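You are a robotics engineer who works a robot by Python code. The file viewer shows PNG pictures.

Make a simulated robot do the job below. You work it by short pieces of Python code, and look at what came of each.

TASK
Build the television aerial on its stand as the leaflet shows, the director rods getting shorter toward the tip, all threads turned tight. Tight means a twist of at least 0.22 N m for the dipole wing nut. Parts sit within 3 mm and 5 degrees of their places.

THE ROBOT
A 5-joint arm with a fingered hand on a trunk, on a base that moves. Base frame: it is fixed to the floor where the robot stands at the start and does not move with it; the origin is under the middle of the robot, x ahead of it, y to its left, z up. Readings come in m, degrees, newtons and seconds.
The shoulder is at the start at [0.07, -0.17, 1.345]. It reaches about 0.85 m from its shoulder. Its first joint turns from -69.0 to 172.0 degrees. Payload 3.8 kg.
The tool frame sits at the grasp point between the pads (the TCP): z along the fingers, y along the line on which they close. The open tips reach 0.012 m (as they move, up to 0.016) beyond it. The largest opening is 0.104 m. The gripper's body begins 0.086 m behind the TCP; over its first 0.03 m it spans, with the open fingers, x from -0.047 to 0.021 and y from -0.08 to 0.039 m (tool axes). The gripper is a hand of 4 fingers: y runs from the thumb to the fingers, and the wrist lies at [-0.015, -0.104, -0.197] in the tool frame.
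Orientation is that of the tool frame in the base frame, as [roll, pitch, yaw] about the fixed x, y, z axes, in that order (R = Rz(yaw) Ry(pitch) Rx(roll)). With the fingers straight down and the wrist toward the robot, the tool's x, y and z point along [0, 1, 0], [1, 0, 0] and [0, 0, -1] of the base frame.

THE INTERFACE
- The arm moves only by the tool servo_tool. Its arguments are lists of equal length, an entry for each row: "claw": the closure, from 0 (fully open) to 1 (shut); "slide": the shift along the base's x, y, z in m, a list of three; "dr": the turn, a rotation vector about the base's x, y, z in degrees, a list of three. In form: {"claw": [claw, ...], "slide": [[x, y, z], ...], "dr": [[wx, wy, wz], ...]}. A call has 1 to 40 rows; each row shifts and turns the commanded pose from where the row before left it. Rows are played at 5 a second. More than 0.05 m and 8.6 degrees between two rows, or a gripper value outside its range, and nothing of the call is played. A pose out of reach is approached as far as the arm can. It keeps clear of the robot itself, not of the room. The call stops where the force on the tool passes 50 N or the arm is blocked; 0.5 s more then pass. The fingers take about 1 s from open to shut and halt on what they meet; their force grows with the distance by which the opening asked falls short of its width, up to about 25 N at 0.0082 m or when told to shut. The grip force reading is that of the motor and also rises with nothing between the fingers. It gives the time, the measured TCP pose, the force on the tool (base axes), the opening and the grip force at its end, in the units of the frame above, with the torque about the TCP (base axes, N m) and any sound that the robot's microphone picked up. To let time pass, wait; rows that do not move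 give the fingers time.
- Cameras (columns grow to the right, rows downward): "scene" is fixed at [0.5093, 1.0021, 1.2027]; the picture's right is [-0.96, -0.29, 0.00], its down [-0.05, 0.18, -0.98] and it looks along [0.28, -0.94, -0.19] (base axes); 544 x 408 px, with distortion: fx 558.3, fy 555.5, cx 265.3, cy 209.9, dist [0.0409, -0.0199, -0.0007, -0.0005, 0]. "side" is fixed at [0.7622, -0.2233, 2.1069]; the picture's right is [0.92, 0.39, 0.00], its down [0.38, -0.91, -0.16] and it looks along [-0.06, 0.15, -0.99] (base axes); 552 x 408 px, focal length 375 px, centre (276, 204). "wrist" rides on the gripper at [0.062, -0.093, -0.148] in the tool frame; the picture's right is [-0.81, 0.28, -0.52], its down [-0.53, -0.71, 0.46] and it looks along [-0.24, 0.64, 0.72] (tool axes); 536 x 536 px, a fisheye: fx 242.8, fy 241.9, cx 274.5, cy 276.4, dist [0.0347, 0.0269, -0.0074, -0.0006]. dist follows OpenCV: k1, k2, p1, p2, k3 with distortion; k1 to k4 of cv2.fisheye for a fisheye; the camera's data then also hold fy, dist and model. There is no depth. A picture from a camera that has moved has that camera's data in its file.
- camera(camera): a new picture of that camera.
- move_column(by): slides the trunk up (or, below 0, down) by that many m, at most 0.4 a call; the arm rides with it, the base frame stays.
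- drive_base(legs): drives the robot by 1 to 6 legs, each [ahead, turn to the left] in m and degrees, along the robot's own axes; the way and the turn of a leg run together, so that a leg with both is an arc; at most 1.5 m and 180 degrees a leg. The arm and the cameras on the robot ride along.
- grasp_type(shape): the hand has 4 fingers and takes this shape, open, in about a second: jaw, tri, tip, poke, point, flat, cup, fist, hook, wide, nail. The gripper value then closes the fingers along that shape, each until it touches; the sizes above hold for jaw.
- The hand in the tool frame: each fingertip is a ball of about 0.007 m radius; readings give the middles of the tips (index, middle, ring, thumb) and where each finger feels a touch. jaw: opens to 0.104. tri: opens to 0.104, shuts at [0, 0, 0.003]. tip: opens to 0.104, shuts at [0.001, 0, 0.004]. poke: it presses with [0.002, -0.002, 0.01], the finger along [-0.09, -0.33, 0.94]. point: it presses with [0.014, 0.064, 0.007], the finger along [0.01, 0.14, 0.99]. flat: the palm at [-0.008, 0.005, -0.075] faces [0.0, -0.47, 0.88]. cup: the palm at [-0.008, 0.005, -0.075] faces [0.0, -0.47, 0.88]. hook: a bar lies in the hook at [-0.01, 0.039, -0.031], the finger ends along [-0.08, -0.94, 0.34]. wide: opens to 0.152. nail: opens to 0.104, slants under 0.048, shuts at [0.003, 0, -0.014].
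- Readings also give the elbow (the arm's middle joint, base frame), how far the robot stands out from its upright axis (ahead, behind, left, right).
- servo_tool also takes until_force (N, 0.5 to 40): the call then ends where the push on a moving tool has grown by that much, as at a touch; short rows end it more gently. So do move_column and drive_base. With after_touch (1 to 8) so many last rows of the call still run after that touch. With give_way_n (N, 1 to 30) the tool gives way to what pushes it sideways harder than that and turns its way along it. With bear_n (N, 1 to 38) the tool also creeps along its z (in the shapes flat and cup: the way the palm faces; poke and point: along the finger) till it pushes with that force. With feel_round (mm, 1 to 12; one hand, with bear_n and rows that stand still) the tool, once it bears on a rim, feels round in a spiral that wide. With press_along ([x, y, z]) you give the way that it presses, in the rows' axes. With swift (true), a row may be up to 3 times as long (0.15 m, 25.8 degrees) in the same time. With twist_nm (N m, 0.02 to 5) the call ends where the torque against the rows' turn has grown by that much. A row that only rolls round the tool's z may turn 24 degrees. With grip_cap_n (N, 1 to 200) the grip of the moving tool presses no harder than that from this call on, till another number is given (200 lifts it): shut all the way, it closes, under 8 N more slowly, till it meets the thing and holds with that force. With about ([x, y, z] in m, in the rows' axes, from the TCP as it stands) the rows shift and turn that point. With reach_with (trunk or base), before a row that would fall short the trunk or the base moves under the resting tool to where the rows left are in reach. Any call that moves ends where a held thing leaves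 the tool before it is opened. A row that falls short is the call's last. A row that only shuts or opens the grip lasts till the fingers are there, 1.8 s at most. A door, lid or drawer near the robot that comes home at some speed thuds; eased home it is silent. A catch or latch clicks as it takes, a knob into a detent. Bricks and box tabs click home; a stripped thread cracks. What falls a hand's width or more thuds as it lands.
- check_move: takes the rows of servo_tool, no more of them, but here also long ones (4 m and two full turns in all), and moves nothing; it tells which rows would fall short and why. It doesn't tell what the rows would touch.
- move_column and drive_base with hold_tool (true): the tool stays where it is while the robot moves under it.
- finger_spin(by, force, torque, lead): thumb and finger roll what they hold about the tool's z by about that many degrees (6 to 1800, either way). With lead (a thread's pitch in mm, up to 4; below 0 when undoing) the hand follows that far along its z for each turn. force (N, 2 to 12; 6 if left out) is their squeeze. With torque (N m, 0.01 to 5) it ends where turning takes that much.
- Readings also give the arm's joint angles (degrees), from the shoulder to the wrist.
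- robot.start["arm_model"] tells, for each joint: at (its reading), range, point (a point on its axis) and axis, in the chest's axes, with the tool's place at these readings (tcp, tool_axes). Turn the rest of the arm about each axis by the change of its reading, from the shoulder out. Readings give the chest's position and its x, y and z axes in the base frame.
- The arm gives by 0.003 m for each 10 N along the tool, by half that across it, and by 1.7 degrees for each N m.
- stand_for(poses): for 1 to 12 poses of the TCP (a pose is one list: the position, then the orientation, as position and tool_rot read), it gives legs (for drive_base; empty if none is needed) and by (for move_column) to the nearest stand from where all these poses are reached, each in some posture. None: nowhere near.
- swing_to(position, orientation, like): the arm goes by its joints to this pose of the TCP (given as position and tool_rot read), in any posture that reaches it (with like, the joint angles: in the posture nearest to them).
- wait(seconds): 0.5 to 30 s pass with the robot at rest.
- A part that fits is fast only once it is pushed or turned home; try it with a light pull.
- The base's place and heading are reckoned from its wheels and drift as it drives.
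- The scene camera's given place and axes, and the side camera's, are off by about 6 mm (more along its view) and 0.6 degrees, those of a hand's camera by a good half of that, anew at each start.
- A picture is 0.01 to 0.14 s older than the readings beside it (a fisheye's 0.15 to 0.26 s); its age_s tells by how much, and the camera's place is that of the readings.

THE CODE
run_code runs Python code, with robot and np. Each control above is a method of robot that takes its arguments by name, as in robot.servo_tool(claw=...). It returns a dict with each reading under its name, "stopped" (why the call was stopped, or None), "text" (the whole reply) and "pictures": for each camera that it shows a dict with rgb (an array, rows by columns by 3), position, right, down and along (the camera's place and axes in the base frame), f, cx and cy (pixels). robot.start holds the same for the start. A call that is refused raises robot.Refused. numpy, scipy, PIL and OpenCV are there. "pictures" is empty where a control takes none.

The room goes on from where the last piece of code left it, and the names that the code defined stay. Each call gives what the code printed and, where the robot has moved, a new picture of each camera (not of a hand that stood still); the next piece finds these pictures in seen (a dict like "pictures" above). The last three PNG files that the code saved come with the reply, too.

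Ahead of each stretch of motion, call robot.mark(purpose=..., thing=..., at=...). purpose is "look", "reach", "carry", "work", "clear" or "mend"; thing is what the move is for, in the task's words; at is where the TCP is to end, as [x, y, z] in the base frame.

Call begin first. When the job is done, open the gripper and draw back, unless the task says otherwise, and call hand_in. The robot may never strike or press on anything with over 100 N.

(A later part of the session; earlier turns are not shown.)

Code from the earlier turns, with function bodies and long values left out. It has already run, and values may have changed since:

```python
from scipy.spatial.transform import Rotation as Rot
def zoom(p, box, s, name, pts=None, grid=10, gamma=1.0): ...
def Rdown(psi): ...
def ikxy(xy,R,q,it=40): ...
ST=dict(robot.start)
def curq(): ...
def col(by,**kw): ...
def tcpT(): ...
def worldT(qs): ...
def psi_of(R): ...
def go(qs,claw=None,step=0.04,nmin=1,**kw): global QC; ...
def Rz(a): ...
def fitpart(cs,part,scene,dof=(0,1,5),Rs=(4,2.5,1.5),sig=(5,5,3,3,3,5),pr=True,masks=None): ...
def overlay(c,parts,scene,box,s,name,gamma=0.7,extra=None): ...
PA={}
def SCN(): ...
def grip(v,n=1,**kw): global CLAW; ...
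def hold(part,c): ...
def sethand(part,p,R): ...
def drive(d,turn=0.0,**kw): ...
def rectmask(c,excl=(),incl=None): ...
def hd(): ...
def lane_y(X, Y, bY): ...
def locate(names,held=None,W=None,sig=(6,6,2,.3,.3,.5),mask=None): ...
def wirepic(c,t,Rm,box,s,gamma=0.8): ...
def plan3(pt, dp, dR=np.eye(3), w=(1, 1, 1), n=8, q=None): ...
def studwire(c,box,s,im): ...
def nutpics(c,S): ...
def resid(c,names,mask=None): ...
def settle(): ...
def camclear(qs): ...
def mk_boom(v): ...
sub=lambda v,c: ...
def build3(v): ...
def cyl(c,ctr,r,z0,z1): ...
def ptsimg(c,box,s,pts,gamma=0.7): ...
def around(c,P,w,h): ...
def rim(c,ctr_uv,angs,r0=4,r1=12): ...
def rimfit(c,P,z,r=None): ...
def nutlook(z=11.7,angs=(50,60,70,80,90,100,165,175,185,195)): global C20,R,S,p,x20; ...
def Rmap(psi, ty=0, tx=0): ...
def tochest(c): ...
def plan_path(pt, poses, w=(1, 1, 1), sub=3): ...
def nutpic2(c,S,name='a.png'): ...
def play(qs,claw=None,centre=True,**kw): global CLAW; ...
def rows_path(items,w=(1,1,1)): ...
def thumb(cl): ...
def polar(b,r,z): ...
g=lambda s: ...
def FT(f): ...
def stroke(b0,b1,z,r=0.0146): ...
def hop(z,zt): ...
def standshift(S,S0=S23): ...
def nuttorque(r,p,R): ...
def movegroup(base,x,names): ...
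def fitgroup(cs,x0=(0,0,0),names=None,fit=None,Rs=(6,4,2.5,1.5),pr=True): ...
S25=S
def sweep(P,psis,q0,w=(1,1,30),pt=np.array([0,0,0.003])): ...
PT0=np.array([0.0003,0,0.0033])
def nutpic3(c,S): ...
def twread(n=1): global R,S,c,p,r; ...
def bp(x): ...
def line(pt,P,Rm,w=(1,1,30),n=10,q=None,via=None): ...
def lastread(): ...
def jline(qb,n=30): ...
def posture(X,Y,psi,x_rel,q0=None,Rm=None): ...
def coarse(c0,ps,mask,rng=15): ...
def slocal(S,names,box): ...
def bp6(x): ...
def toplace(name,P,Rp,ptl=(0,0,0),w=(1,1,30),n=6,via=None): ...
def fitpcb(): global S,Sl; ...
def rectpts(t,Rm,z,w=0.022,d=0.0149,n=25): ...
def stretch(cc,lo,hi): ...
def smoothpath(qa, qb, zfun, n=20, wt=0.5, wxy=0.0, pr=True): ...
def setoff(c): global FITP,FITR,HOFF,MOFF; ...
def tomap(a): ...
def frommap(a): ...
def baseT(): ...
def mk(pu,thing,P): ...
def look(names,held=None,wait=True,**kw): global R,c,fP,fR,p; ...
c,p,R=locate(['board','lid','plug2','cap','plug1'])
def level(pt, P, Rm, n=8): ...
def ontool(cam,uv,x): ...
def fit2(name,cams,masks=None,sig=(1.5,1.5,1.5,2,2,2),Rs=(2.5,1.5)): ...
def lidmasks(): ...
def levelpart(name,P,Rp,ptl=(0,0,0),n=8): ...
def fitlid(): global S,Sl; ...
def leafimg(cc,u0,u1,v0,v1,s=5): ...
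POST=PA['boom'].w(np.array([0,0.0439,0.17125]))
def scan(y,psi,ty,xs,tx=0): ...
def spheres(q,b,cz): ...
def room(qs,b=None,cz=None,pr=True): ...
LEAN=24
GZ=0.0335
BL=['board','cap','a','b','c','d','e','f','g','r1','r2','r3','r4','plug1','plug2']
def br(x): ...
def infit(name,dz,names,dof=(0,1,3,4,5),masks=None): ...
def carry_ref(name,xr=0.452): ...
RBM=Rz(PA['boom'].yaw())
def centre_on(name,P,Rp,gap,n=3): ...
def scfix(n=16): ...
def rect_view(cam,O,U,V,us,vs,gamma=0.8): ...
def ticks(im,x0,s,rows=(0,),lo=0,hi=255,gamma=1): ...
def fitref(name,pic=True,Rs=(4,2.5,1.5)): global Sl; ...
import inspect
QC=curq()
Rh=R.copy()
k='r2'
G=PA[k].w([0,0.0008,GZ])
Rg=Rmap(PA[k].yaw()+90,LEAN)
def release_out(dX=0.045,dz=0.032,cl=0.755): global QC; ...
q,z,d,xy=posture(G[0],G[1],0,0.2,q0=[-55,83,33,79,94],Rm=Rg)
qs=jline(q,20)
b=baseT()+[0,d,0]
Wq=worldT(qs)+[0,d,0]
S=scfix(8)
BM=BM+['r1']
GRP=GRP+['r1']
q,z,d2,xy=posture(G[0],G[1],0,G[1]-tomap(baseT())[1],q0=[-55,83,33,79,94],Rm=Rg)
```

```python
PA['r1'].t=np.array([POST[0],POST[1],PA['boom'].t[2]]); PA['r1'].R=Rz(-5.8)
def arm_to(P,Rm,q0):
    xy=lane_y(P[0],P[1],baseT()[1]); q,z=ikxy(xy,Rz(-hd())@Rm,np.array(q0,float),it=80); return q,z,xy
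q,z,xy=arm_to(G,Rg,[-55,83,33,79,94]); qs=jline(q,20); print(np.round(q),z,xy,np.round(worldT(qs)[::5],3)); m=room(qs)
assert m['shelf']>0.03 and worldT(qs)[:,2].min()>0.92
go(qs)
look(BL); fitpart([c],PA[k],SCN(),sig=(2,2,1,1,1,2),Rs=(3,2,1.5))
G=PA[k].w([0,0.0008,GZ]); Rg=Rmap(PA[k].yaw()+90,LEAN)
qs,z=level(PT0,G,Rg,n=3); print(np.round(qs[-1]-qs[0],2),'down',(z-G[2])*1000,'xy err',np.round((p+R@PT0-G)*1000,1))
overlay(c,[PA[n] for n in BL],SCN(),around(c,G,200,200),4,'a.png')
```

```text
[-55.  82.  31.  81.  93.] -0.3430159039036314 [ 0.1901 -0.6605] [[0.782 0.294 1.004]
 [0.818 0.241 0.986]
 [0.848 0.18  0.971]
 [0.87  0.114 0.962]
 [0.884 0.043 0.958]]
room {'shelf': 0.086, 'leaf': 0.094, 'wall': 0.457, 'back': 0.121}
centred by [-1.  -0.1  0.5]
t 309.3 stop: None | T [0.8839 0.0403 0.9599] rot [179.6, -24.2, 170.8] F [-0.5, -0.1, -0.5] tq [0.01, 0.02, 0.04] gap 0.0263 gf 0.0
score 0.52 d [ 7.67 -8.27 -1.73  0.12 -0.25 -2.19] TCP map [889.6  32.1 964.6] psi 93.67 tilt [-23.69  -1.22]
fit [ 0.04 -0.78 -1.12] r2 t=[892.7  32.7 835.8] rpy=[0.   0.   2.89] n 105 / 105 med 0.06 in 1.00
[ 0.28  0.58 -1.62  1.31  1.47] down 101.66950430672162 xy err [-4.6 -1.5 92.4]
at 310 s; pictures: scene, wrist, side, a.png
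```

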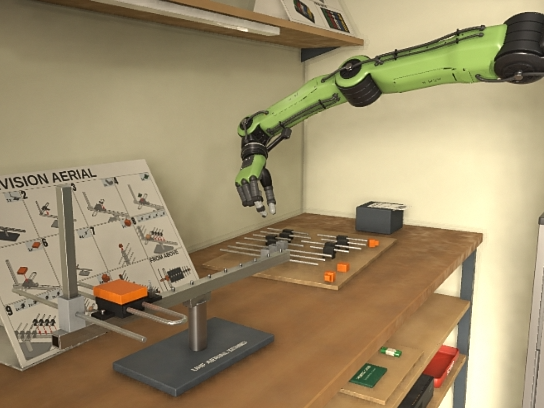

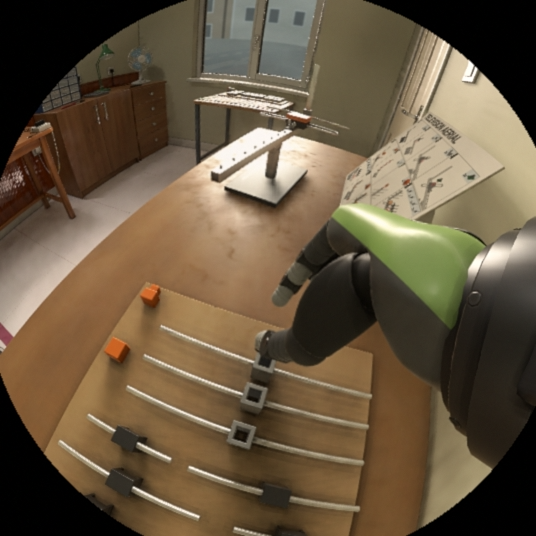

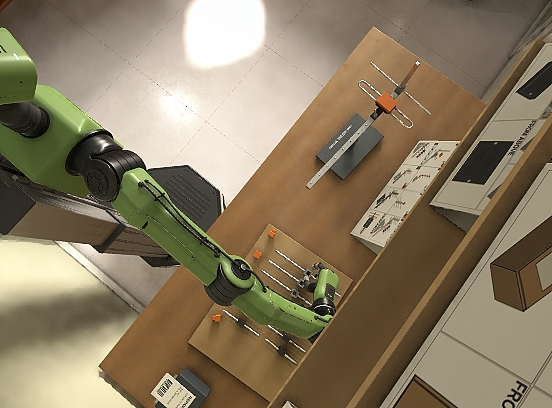

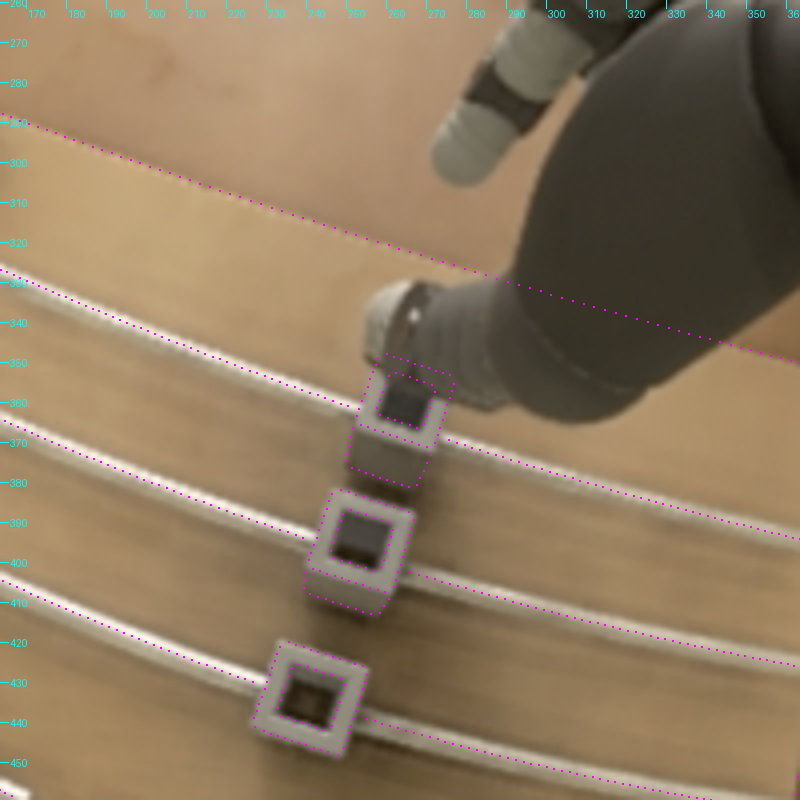

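```python
go(qs,nmin=2); col(-(z-G[2]-0.022))
look(BL); e=Rz(-PA[k].yaw())@(p+R@PT0-G); print('err',np.round(e*1000,1),'dpsi',psi_of(R)-PA[k].yaw()-90)
overlay(c,[PA[n] for n in BL],SCN(),around(c,G,120,140),6,'a.png')
```

```text
t 310.4 stop: None | T [0.8886 0.0436 0.9685] rot [180.0, -24.3, 170.2] F [0.1, -0.4, 0.0] tq [0.01, 0.0, 0.03] gap 0.0263 gf 0.1
t 311.9 stop: None | T [0.8881 0.0425 0.8897] rot [-179.7, -24.4, 169.8] F [-0.2, 0.0, -0.2] tq [0.03, 0.0, 0.03] gap 0.0263 gf 0.1
score 0.48 d [ 8.01 -7.77 -1.99 -0.15 -0.22 -2.17] TCP map [894.8  35.1 894.6] psi 92.80 tilt [-24.17  -1.55]
err [ 0.6  1.4 22.4] dpsi -0.08808630280094576
at 312 s; pictures: scene, wrist, side, a.png
```

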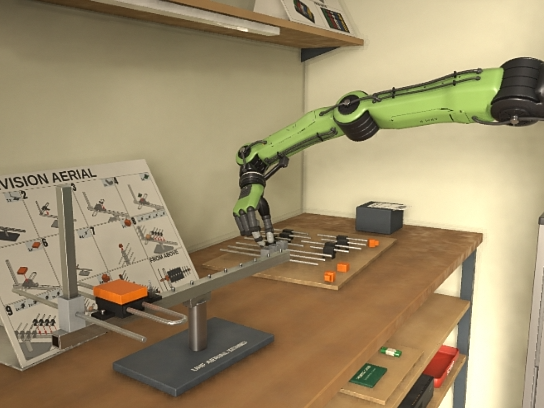

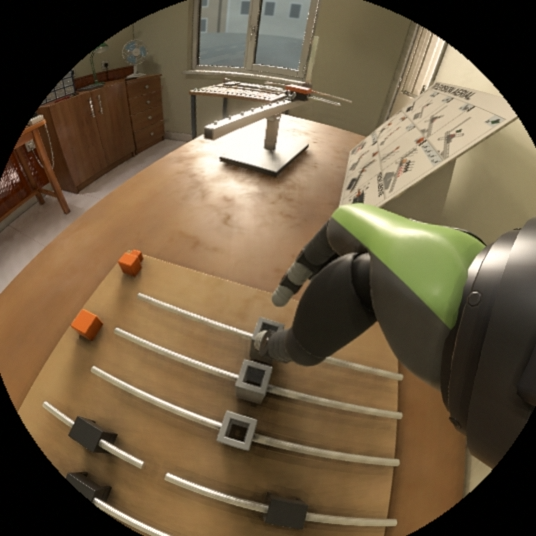

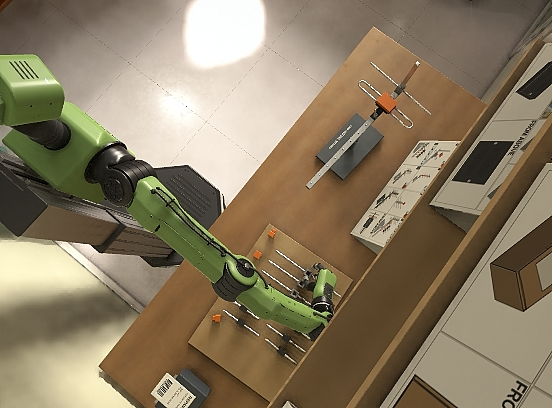

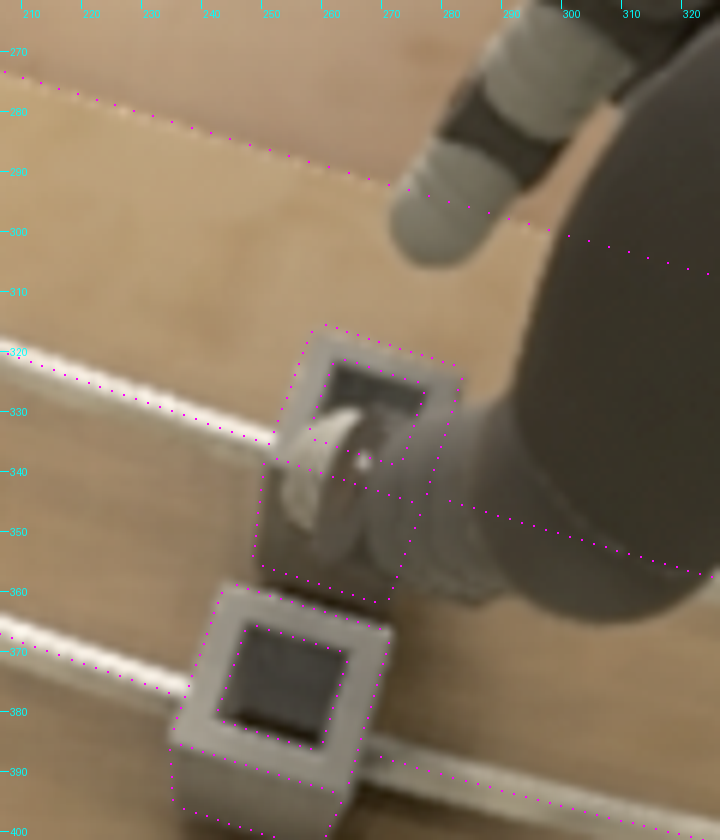

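```python
def pick_ref(k,dn):
    r=col(-dn,until_force=3); assert r['stopped'] is None
    grip(0.9,2,grip_cap_n=8)
    assert 0.016<ST['finger_gap']<0.022
    mk('carry','reflector sleeve '+k[1],POST+[0,0,0.037])
    z0=tcpT()[2]; col(1.36-ST['chest position'][2]); dz=tcpT()[2]-z0
    BL.remove(k); infit(k,dz,BL)
    overlay(c,[PA[k]],SCN(),around(c,PA[k].t+[0,0,0.02],120,120),6,'a.png')
pick_ref(k,e[2])
```

```text
t 314.4 stop: None | T [0.8886 0.0424 0.8671] rot [-179.7, -24.6, 169.7] F [-0.2, -0.2, 0.0] tq [0.01, 0.02, -0.02] gap 0.0263 gf 0.1
t 316.4 stop: None | T [0.8883 0.0424 0.867 ] rot [-179.7, -24.5, 169.8] F [0.7, 0.2, -0.5] tq [-0.03, -0.02, -0.04] gap 0.0177 gf 8.0
tips [[0.0014, 0.0166, 0.0041], [-0.0094, -0.0034, -0.0584], [-0.0248, -0.0052, -0.0644], [0.0001, -0.0168, 0.0026]] touch [[0.0019, 0.011, 0.0042], None, None, [-0.0001, -0.0116, 0.0023]]
t 318.8 stop: None | T [0.8879 0.0419 1.0264] rot [-179.6, -24.5, 169.7] F [0.2, 0.6, 0.0] tq [0.01, -0.02, -0.01] gap 0.0177 gf 7.6
score 0.53 d [ 6.94 -8.36 -2.19  0.07 -0.31 -2.09] TCP map [ 894.3   34.3 1033. ] psi 92.80 tilt [-24.06  -1.45]
F [ 0.1  0.1 -0.2] tips [[0.0014, 0.0166, 0.0041], [-0.0094, -0.0034, -0.0584], [-0.0245, -0.0052, -0.0662], [0.0001, -0.0168, 0.0026]] touch [[0.0011, 0.011, 0.0043], None, None, [-0.0009, -0.0113, 0.003]] gap 0.0177 gf 8.1 []
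fit [ 0.11  3.07  3.46 -0.41  0.27] r2 t=[892.8  35.8 995.2] rpy=[ 3.43 -0.59  3.14] n 181 / 224 med 0.12 in 0.80
in hand [-14.1   1.8  35.1] [  3.62 -24.71   0.37]
at 319 s; pictures: scene, wrist, side, a.png
```

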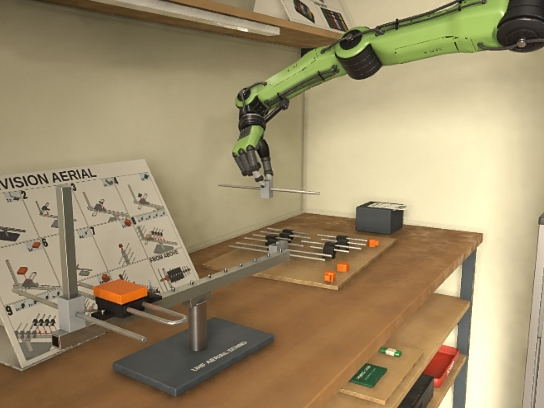

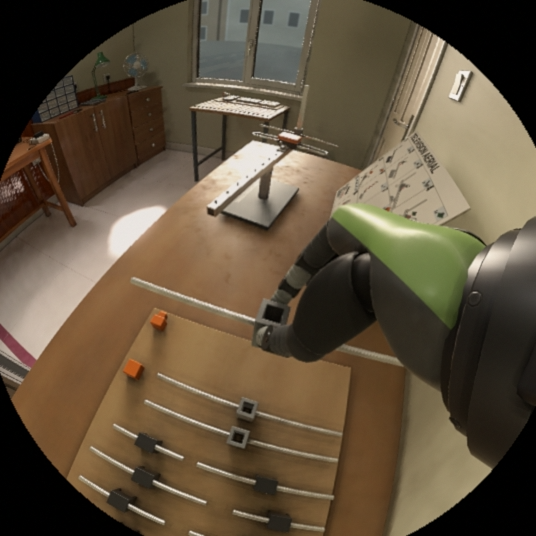

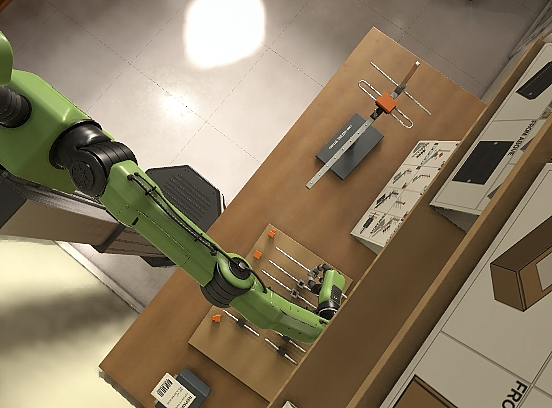

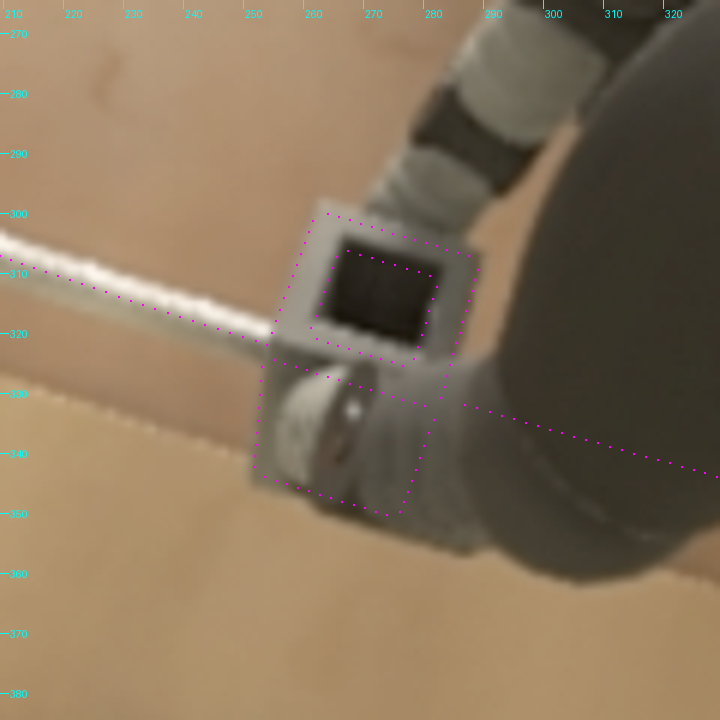

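```python
INH0=(np.array([-13.7,1.0,34.0])*1e-3,Rdown(90).T@Rot.from_euler('xyz',[-0.1,-23.8,0.3],degrees=True).as_matrix())
def refit_in(k):
    PA[k].inhand=INH0; sethand(PA[k],p,R)
    mw=rectmask(c,excl=[[(255,326),(290,326),(296,300),(340,300),(345,370),(257,360)]])
    fitpart([c],PA[k],SCN(),dof=(0,1,2,3,4,5),sig=(1,1,1,1,2,2),Rs=(3,2,1.5),masks=[mw]); hold(PA[k],c)
    overlay(c,[PA[k]],SCN(),around(c,PA[k].t+[0,0,0.02],120,120),6,'a.png')
refit_in(k)
```

```text
fit [-0.13 -0.27 -0.44 -0.42 -0.69 -0.39] r2 t=[892.8  34.7 996. ] rpy=[-0.77 -0.36  2.68] n 248 / 255 med 0.16 in 0.92
in hand [-13.8   0.7  34.5] [ -0.38 -24.47  -0.13]
at 319 s; pictures: a.png
```

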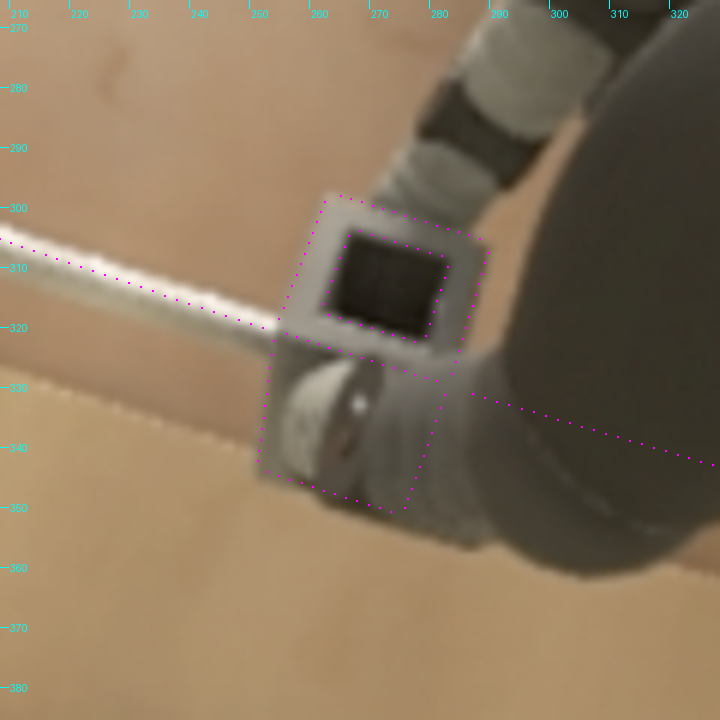

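```python
carry_ref(k); look(BM,held=k); fitref(k)
```

```text
[-45. 102.  74.  33. 120.] -0.318 0.388
min z 1.02 end [0.735 0.3   1.042]
room {'shelf': 0.043, 'leaf': 0.123, 'wall': 0.462, 'back': 0.119}
centred by [ 0.7  0.4 -0.5]
t 321.8 stop: None | T [0.7353 0.2992 1.044 ] rot [179.4, -24.3, 163.2] F [0.2, -0.4, -1.6] tq [0.03, 0.04, 0.01] gap 0.0177 gf 7.3
need 0.11414834446191047 [-0.813, 0.127]
t 323.6 stop: None | T [0.7349 0.2995 1.1544] rot [179.7, -24.6, 163.0] F [-0.5, -0.2, 0.1] tq [0.02, -0.01, -0.03] gap 0.0178 gf 8.6
t 326.2 stop: None | T [0.7227 0.6857 1.1567] rot [179.6, -24.6, 163.2] F [-0.1, 0.2, -0.4] tq [0.01, 0.0, -0.01] gap 0.0178 gf 8.0
base T [0.2183 0.2177 1.4737] heading 91.85
score 0.67 d [34.07 -6.73 -2.94  0.07 -0.48 -1.99] TCP map [ 754.8  680.3 1160.2] psi 86.12 tilt [-24.11   1.83]
fit [-0.46 -1.34  1.93 -0.46  0.96 -0.57] r2 t=[ 752.9  680.  1125. ] rpy=[-0.7   0.64 -4.58] n 385 / 390 med 0.10 in 0.80
in hand [-12.6  -0.6  32.8] [ -0.65 -23.55  -0.76]
bottom vs post top [-1.85 -7.01  9.52] rot [-0.7   0.64 -0.16]
at 327 s; pictures: scene, wrist, side, a.png
```

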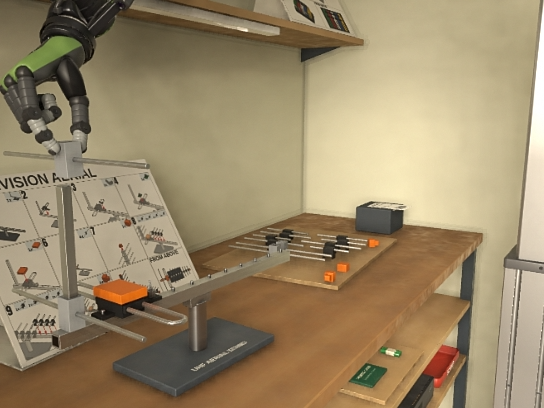

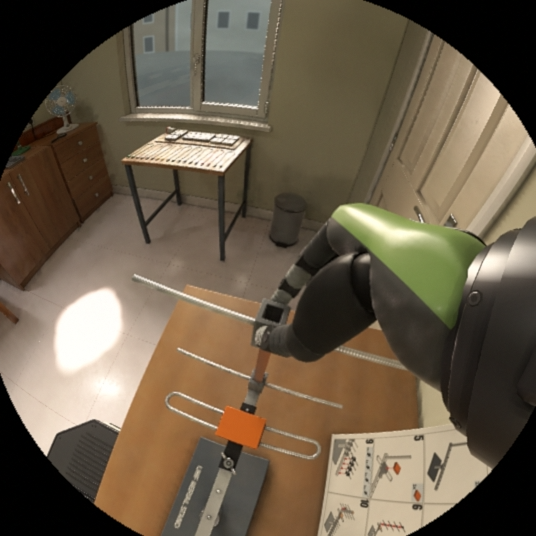

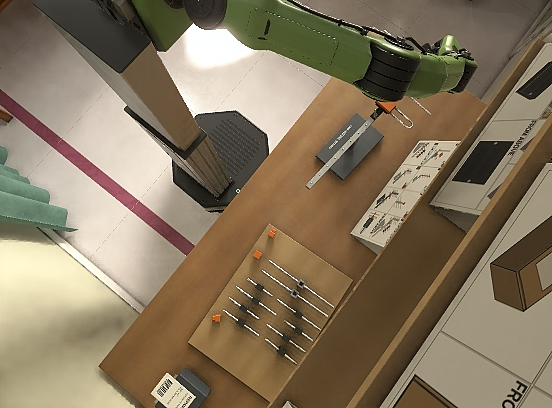

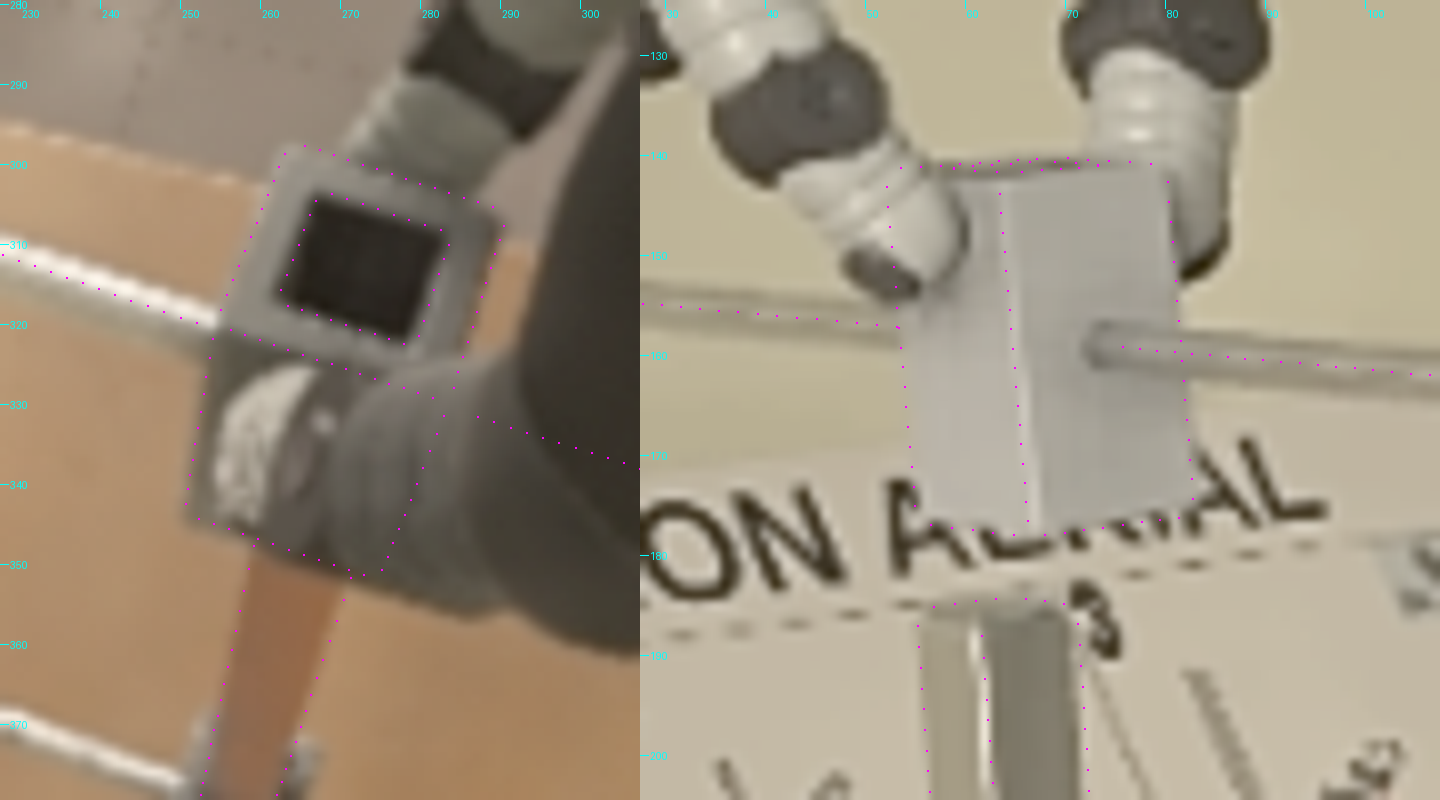

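```python
def centre2(k):
    qs,z=levelpart(k,POST,RBM,n=3); print('gap after',round((z-POST[2])*1000,1),np.round(qs[-1]-qs[0],1)); assert z-POST[2]>0.002
    go(qs,nmin=2); look(BM,held=k); fitref(k)
centre2(k)
```

```text
gap after 16.4 [ 0.6  0.6 -0.3 -0.1  0. ]
t 327.5 stop: None | T [0.7238 0.6934 1.1639] rot [179.1, -24.0, 163.4] F [0.7, -0.7, -0.4] tq [0.01, 0.0, 0.03] gap 0.0177 gf 7.9
score 0.68 d [35.61 -9.17 -3.32  0.14 -0.48 -1.97] TCP map [ 757.5  685.7 1168.2] psi 86.25 tilt [-23.36   2.35]
fit [ 0.7   0.08 -0.78 -0.23 -0.48  1.17] r2 t=[ 756.7  685.8 1132.3] rpy=[-0.22 -0.55 -3.28] n 386 / 397 med 0.22 in 0.80
in hand [-13.6  -0.5  33.3] [ -1.36 -24.02   0.53]
bottom vs post top [ 1.52 -0.89 16.78] rot [-0.22 -0.55  1.14]
at 328 s; pictures: scene, wrist, side, a.png
```

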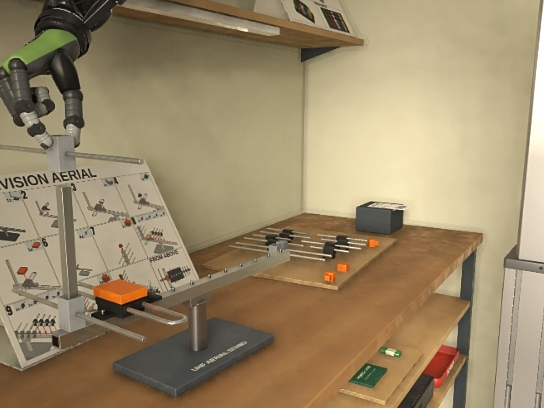

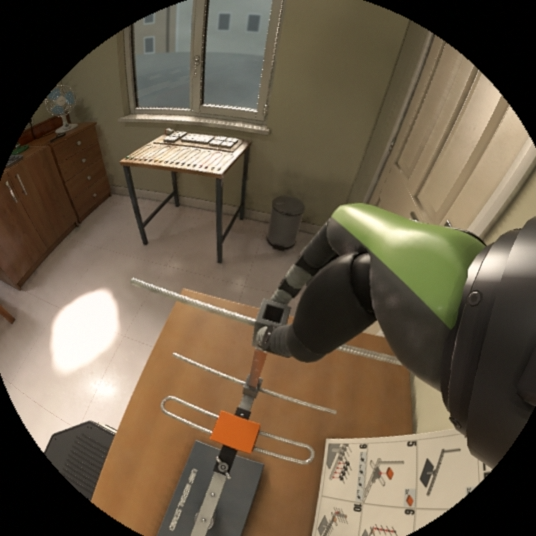

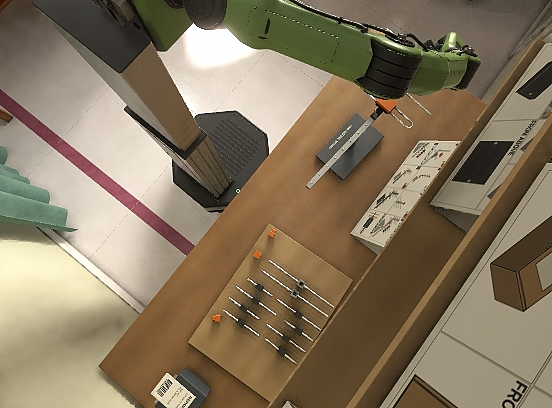

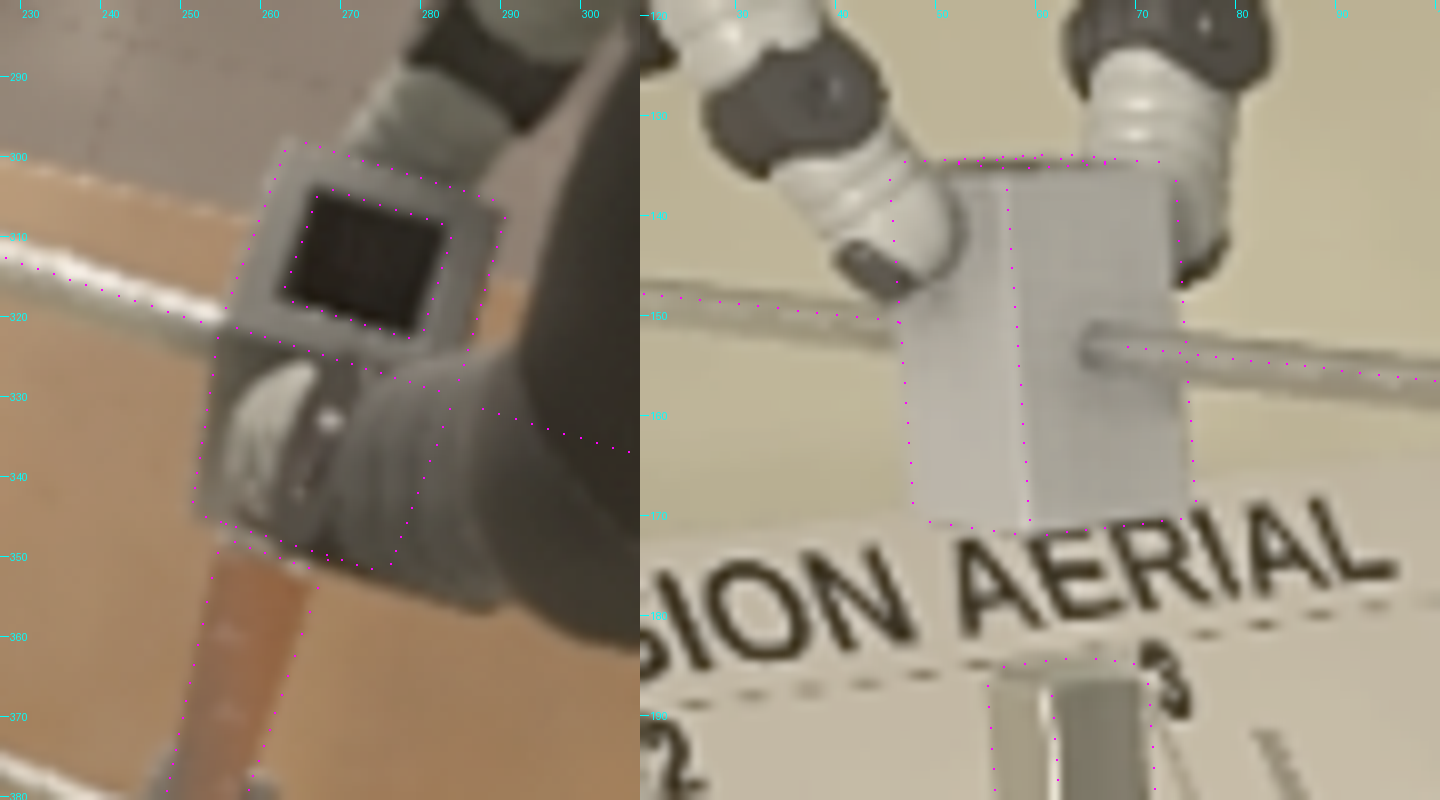

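```python
qs,z=levelpart(k,POST+RBM@np.array([-0.0003,-0.0006,0]),RBM,n=2); go(qs,nmin=1)
look(BM,held=k); fitref(k)
off=RBM.T@(PA[k].t-POST)
if np.abs(off[:2]).max()<0.0014:
    z0=tcpT()[2]; r=col(-(off[2]+0.1712-0.040+0.005),until_force=4); print('down',(z0-tcpT()[2])*1000,'expected',(off[2]+0.1712-0.040)*1000); lastread()
```

```text
t 328.5 stop: None | T [0.7228 0.6939 1.1611] rot [179.0, -24.6, 162.5] F [0.1, 0.2, -1.0] tq [0.01, 0.03, -0.02] gap 0.0177 gf 7.7
joints off plan [-0.1689  0.2143 -0.2814  0.5293  0.4496]
score 0.68 d [34.93 -9.   -3.03  0.12 -0.42 -2.05] TCP map [ 755.3  685.6 1165.7] psi 85.15 tilt [-23.97   2.95]
fit [-0.15  0.68  0.11  0.89 -0.01  0.38] r2 t=[ 754.   686.5 1129.9] rpy=[ 0.8   0.17 -3.98] n 381 / 397 med 0.14 in 0.86
in hand [-13.3   0.2  33.3] [ -0.65 -23.96   0.95]
bottom vs post top [-1.26 -0.4  14.37] rot [0.8  0.17 0.45]
t 331.8 stop: the force on the tool changed by as much as was asked; the commanded pose is now the measured one | T [0.7223 0.695  1.1449] rot [179.0, -24.6, 162.5] F [0.9, 0.6, 0.3] tq [0.03, 0.03, -0.03] gap 0.0178 gf 8.1
down 16.199999999999992 expected 145.57345721280024
F [0.7 0.8 0.3] tips [[0.0014, 0.0166, 0.0041], [-0.0094, -0.0034, -0.0584], [-0.0255, -0.0037, -0.0668], [0.0003, -0.0166, 0.0029]] touch [[0.0008, 0.0106, 0.0034], None, None, [0.0016, -0.0108, 0.0034]] gap 0.0178 gf 8.1 []
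at 332 s; pictures: scene, wrist, side, a.png
```

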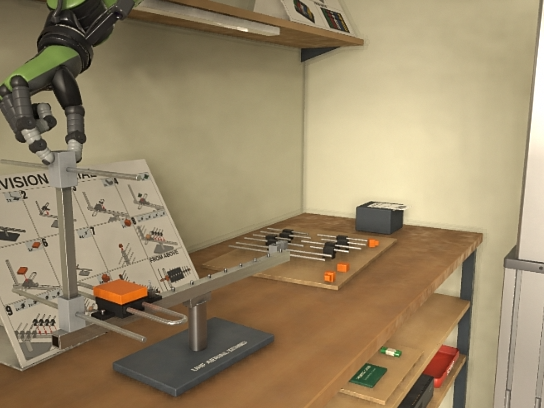

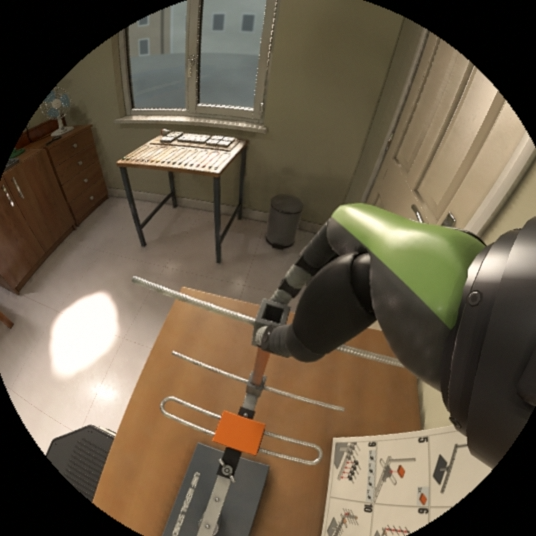

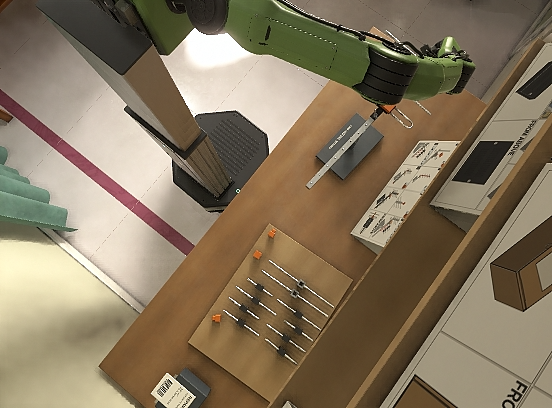

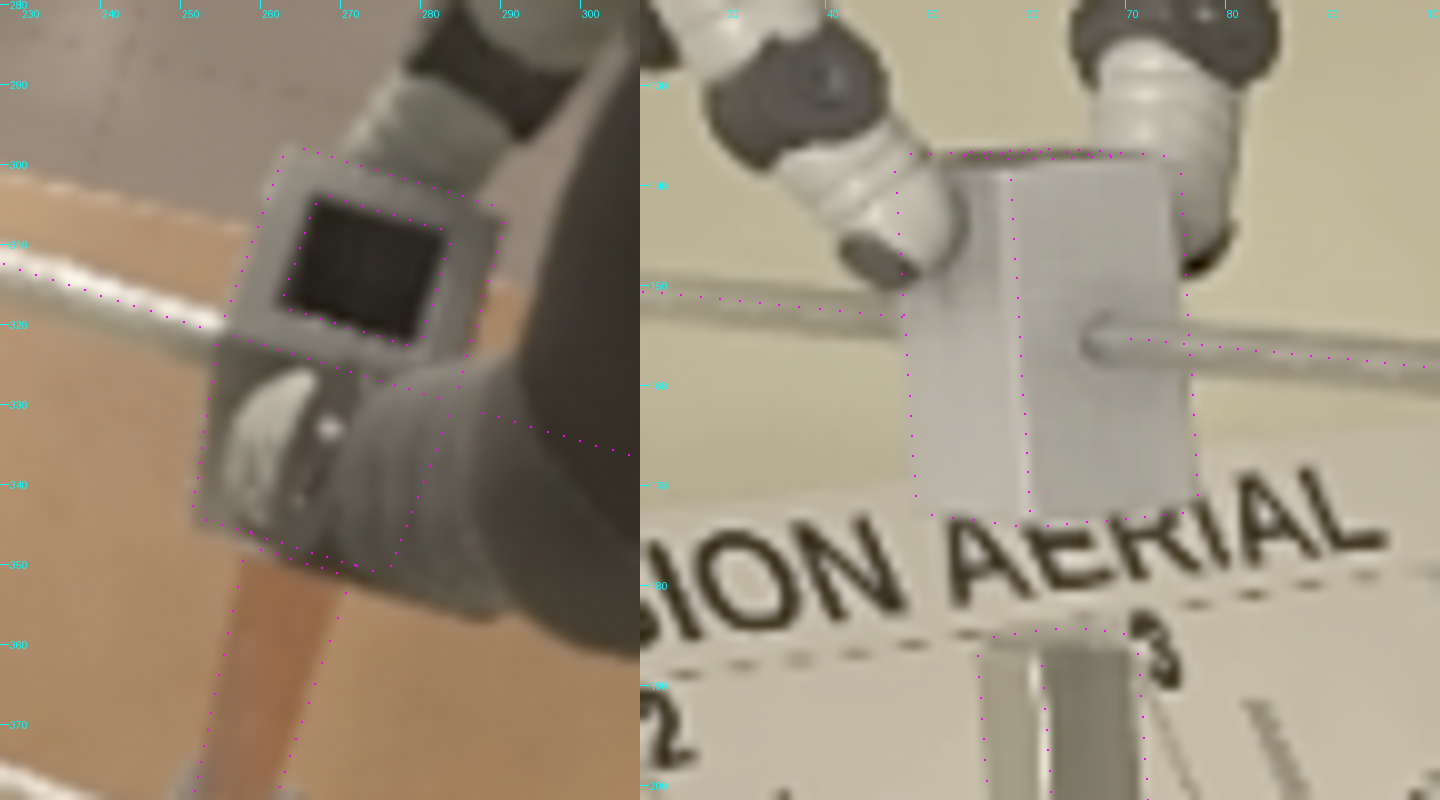

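```python
QC=curq(); look(BM,held=k,wait=False); fitref(k); fitref(k,Rs=(2.5,1.5,1.5))
```

```text
score 0.66 d [35.65 -8.26 -2.31  0.08 -0.32 -1.99] TCP map [ 756.3  686.1 1150. ] psi 85.21 tilt [-24.08   2.93]
fit [-0.25  0.11  0.66  0.65 -0.18 -1.01] r2 t=[ 754.6  687.1 1114.8] rpy=[ 1.46  0.15 -4.92] n 380 / 396 med 0.16 in 0.78
in hand [-12.8   0.3  32.8] [  0.46 -24.11  -0.15]
bottom vs post top [-0.65  0.26 -0.69] rot [ 1.46  0.15 -0.5 ]
fit [ 0.    0.02  0.01  0.04 -0.01 -0.  ] r2 t=[ 754.6  687.2 1114.9] rpy=[ 1.51  0.14 -4.92] n 379 / 396 med 0.16 in 0.77
in hand [-12.8   0.3  32.8] [  0.51 -24.12  -0.15]
bottom vs post top [-0.65  0.28 -0.67] rot [ 1.51  0.14 -0.5 ]
at 332 s; pictures: a.png
```

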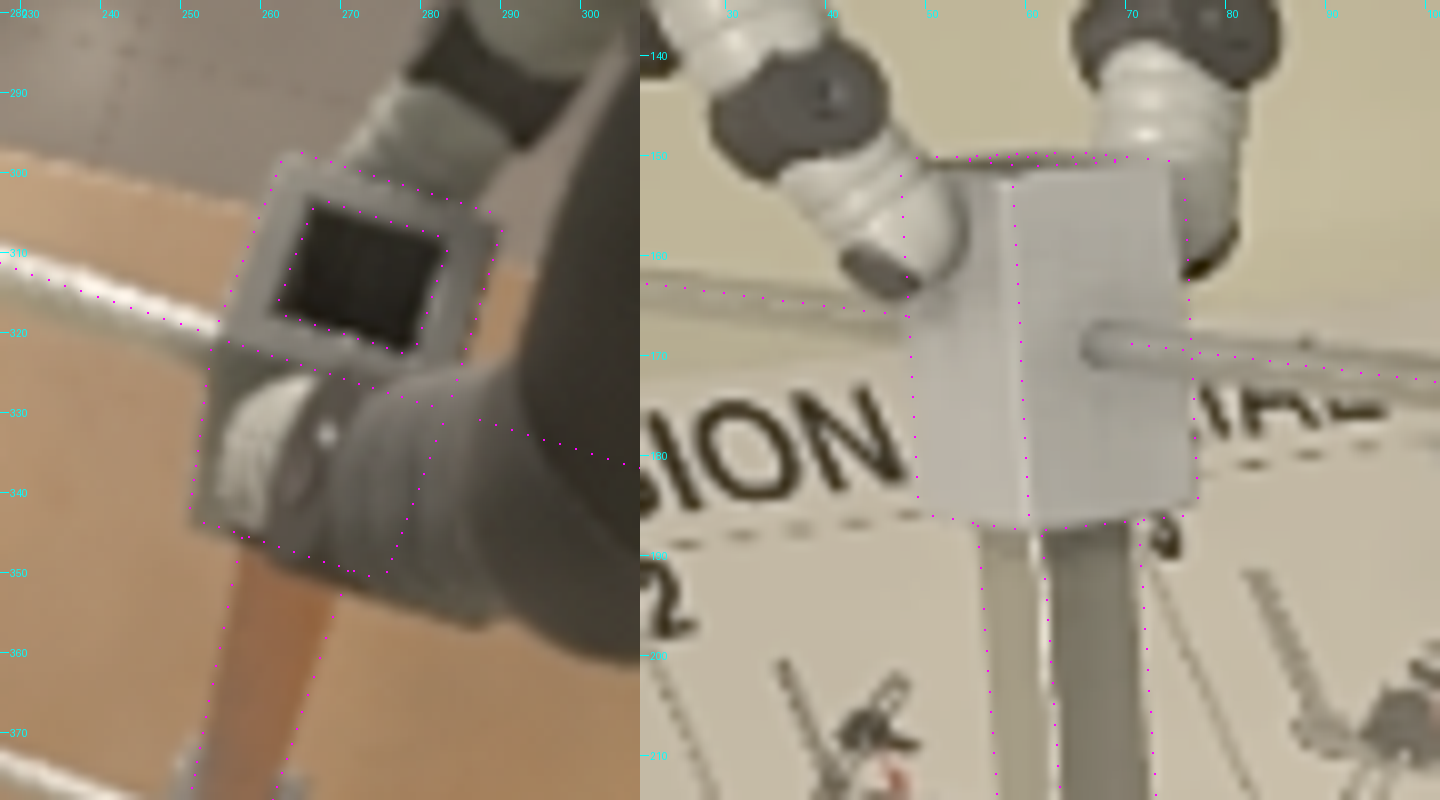

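```python
z0=tcpT()[2]; r=col(-0.136,until_force=5); print('down',(z0-tcpT()[2])*1000); lastread()
```

```text
t 340.6 stop: the force on the tool changed by as much as was asked; the commanded pose is now the measured one | T [0.7231 0.6946 1.0141] rot [179.1, -24.6, 162.4] F [0.3, -0.2, 2.5] tq [0.03, 0.0, -0.02] gap 0.0176 gf 7.8
down 130.80000000000004
F [ 0.3 -0.1  2.5] tips [[0.0014, 0.0166, 0.0041], [-0.0094, -0.0034, -0.0584], [-0.0255, -0.0037, -0.0668], [-0.0001, -0.0161, 0.0034]] touch [[0.0011, 0.0117, 0.0046], None, None, [0.0, -0.0115, 0.0034]] gap 0.0176 gf 7.8 []
at 341 s; pictures: scene, wrist, side
```

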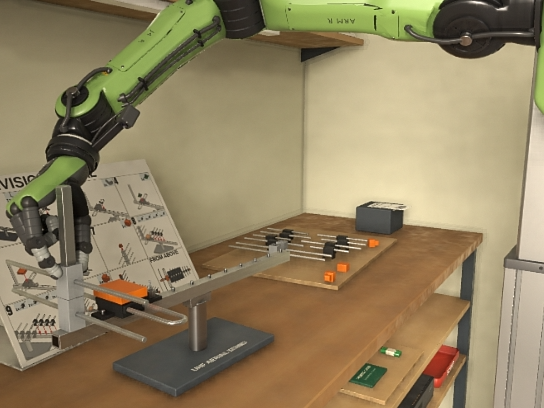

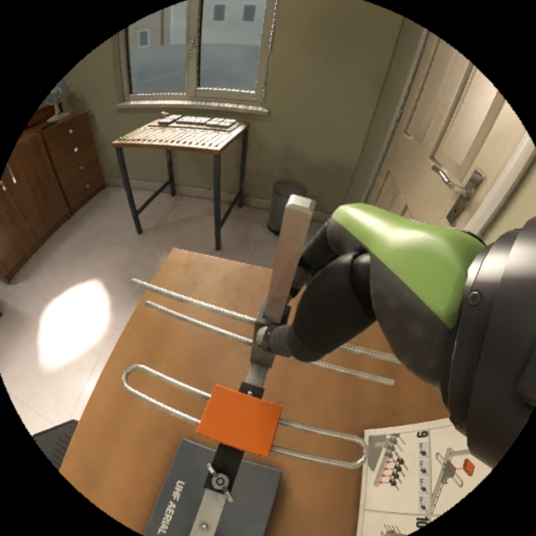

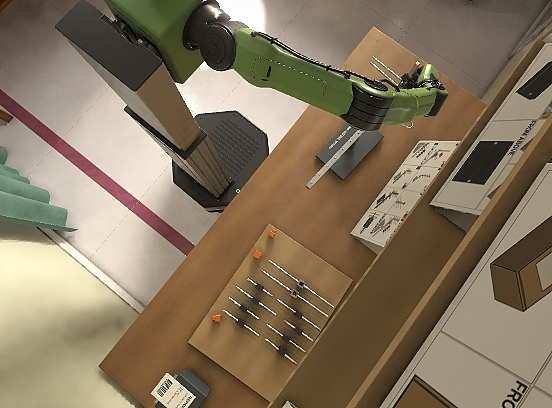

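```python
def seat_ref(k,i):
    global QC,BM,GRP
    QC=curq(); PA[k].t=np.array([POST[0],POST[1],PA['boom'].t[2]+0.040*i]); PA[k].R=Rz(PA[k].yaw()); PA[k].inhand=None
    look(BM,wait=False); mk('clear','reflector sleeve '+k[1],p+RBM@np.array([0.045,0,0.032])); release_out()
    look(BM); fitpart([c],PA[k],SCN(),dof=(5,),sig=(1,1,1,2,2,3),Rs=(2.5,1.5)); BM=BM+[k]; GRP=GRP+[k]
    standshift(scfix(8),S25)
def over_ref(k):
    global G,Rg,e
    G=PA[k].w([0,0.0008,GZ]); Rg=Rmap(PA[k].yaw()+90,LEAN); mk('reach','reflector sleeve '+k[1],G)
    q,z,d,xy=posture(G[0],G[1],0,0.2,q0=[-55,83,33,79,94],Rm=Rg); assert baseT()[1]+d>-0.30
    drive(d*0.99)
    if ST['chest position'][2]>1.35: col(1.28-ST['chest position'][2])
    q,z,xy=arm_to(G,Rg,[-55,83,33,79,94]); qs=jline(q,20); m=room(qs); print(np.round(q),np.round(worldT(qs)[::5],3).tolist())
    assert m['shelf']>0.03 and worldT(qs)[:,2].min()>0.92
    go(qs); look(BL); fitpart([c],PA[k],SCN(),sig=(2,2,1,1,1,2),Rs=(3,2,1.5))
    G=PA[k].w([0,0.0008,GZ]); Rg=Rmap(PA[k].yaw()+90,LEAN)
    print('xy err',np.round((p+R@PT0-G)*1000,1)); overlay(c,[PA[n] for n in BL],SCN(),around(c,G,200,200),4,'a.png')
seat_ref('r2',1); k='r3'; over_ref(k)
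```

```text
score 0.57 d [35.22 -8.19 -1.73  0.12 -0.32 -1.92] TCP map [ 756.5  686.2 1019.7] psi 85.24 tilt [-24.17   2.83]
gives max [0.1 0.3 0. ] last [-0.1 -0.2  0. ] q [-44. 103.  63.  44. 123.]
t 342.6 stop: None | T [0.768  0.6945 1.045 ] rot [179.0, -24.8, 162.6] F [0.0, 0.6, -0.5] tq [0.01, -0.03, -0.01] gap 0.0263 gf 0.0
score 0.61 d [ 35.   -11.39  -1.32   0.02  -0.34  -2.03] TCP map [ 800.9  683.1 1051.4] psi 85.24 tilt [-24.19   2.79]
fit [1.01] r2 t=[755.2 686.8 984.3] rpy=[ 0.    0.   -3.91] n 199 / 224 med 0.32 in 0.65
shift px (post top, stand plate, boom tip, box) [[-0.08, -0.01], [-0.02, 0.01], [0.03, -0.02], [0.21, 0.16]]
t 345.5 stop: None | T [0.7799 0.2616 1.0468] rot [178.4, -24.5, 163.3] F [-0.2, -0.2, 0.2] tq [0.02, -0.01, -0.01] gap 0.0263 gf 0.0
base T [ 0.2319 -0.2169  1.3226] heading 92.16
room {'shelf': 0.06, 'leaf': 0.125, 'wall': 0.412, 'back': 0.118}
[-54.  84.  31.  81.  95.] [[0.779, 0.26, 1.044], [0.816, 0.208, 1.024], [0.848, 0.148, 1.007], [0.871, 0.081, 0.995], [0.887, 0.01, 0.989]]
centred by [ 0.2  0.1 -0.1]
t 347.9 stop: None | T [0.8867 0.0148 0.9906] rot [179.4, -24.2, 171.3] F [-0.4, 0.1, -0.2] tq [-0.04, 0.01, 0.0] gap 0.0263 gf 0.2
joints off plan [ 0.4987 -0.0409 -0.47    0.7286  0.0351]
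score 0.49 d [  6.03 -15.4   -2.16   0.08  -0.4   -2.72] TCP map [891.9  -0.6 996.8] psi 93.47 tilt [-23.74  -1.3 ]
fit [ 0.05 -1.48 -1.18] r3 t=[895.8  -7.9 835.8] rpy=[0.   0.   2.82] n 101 / 101 med 0.04 in 1.00
xy err [ -5.5   6.5 124.6]
at 348 s; pictures: scene, wrist, side, a.png
```

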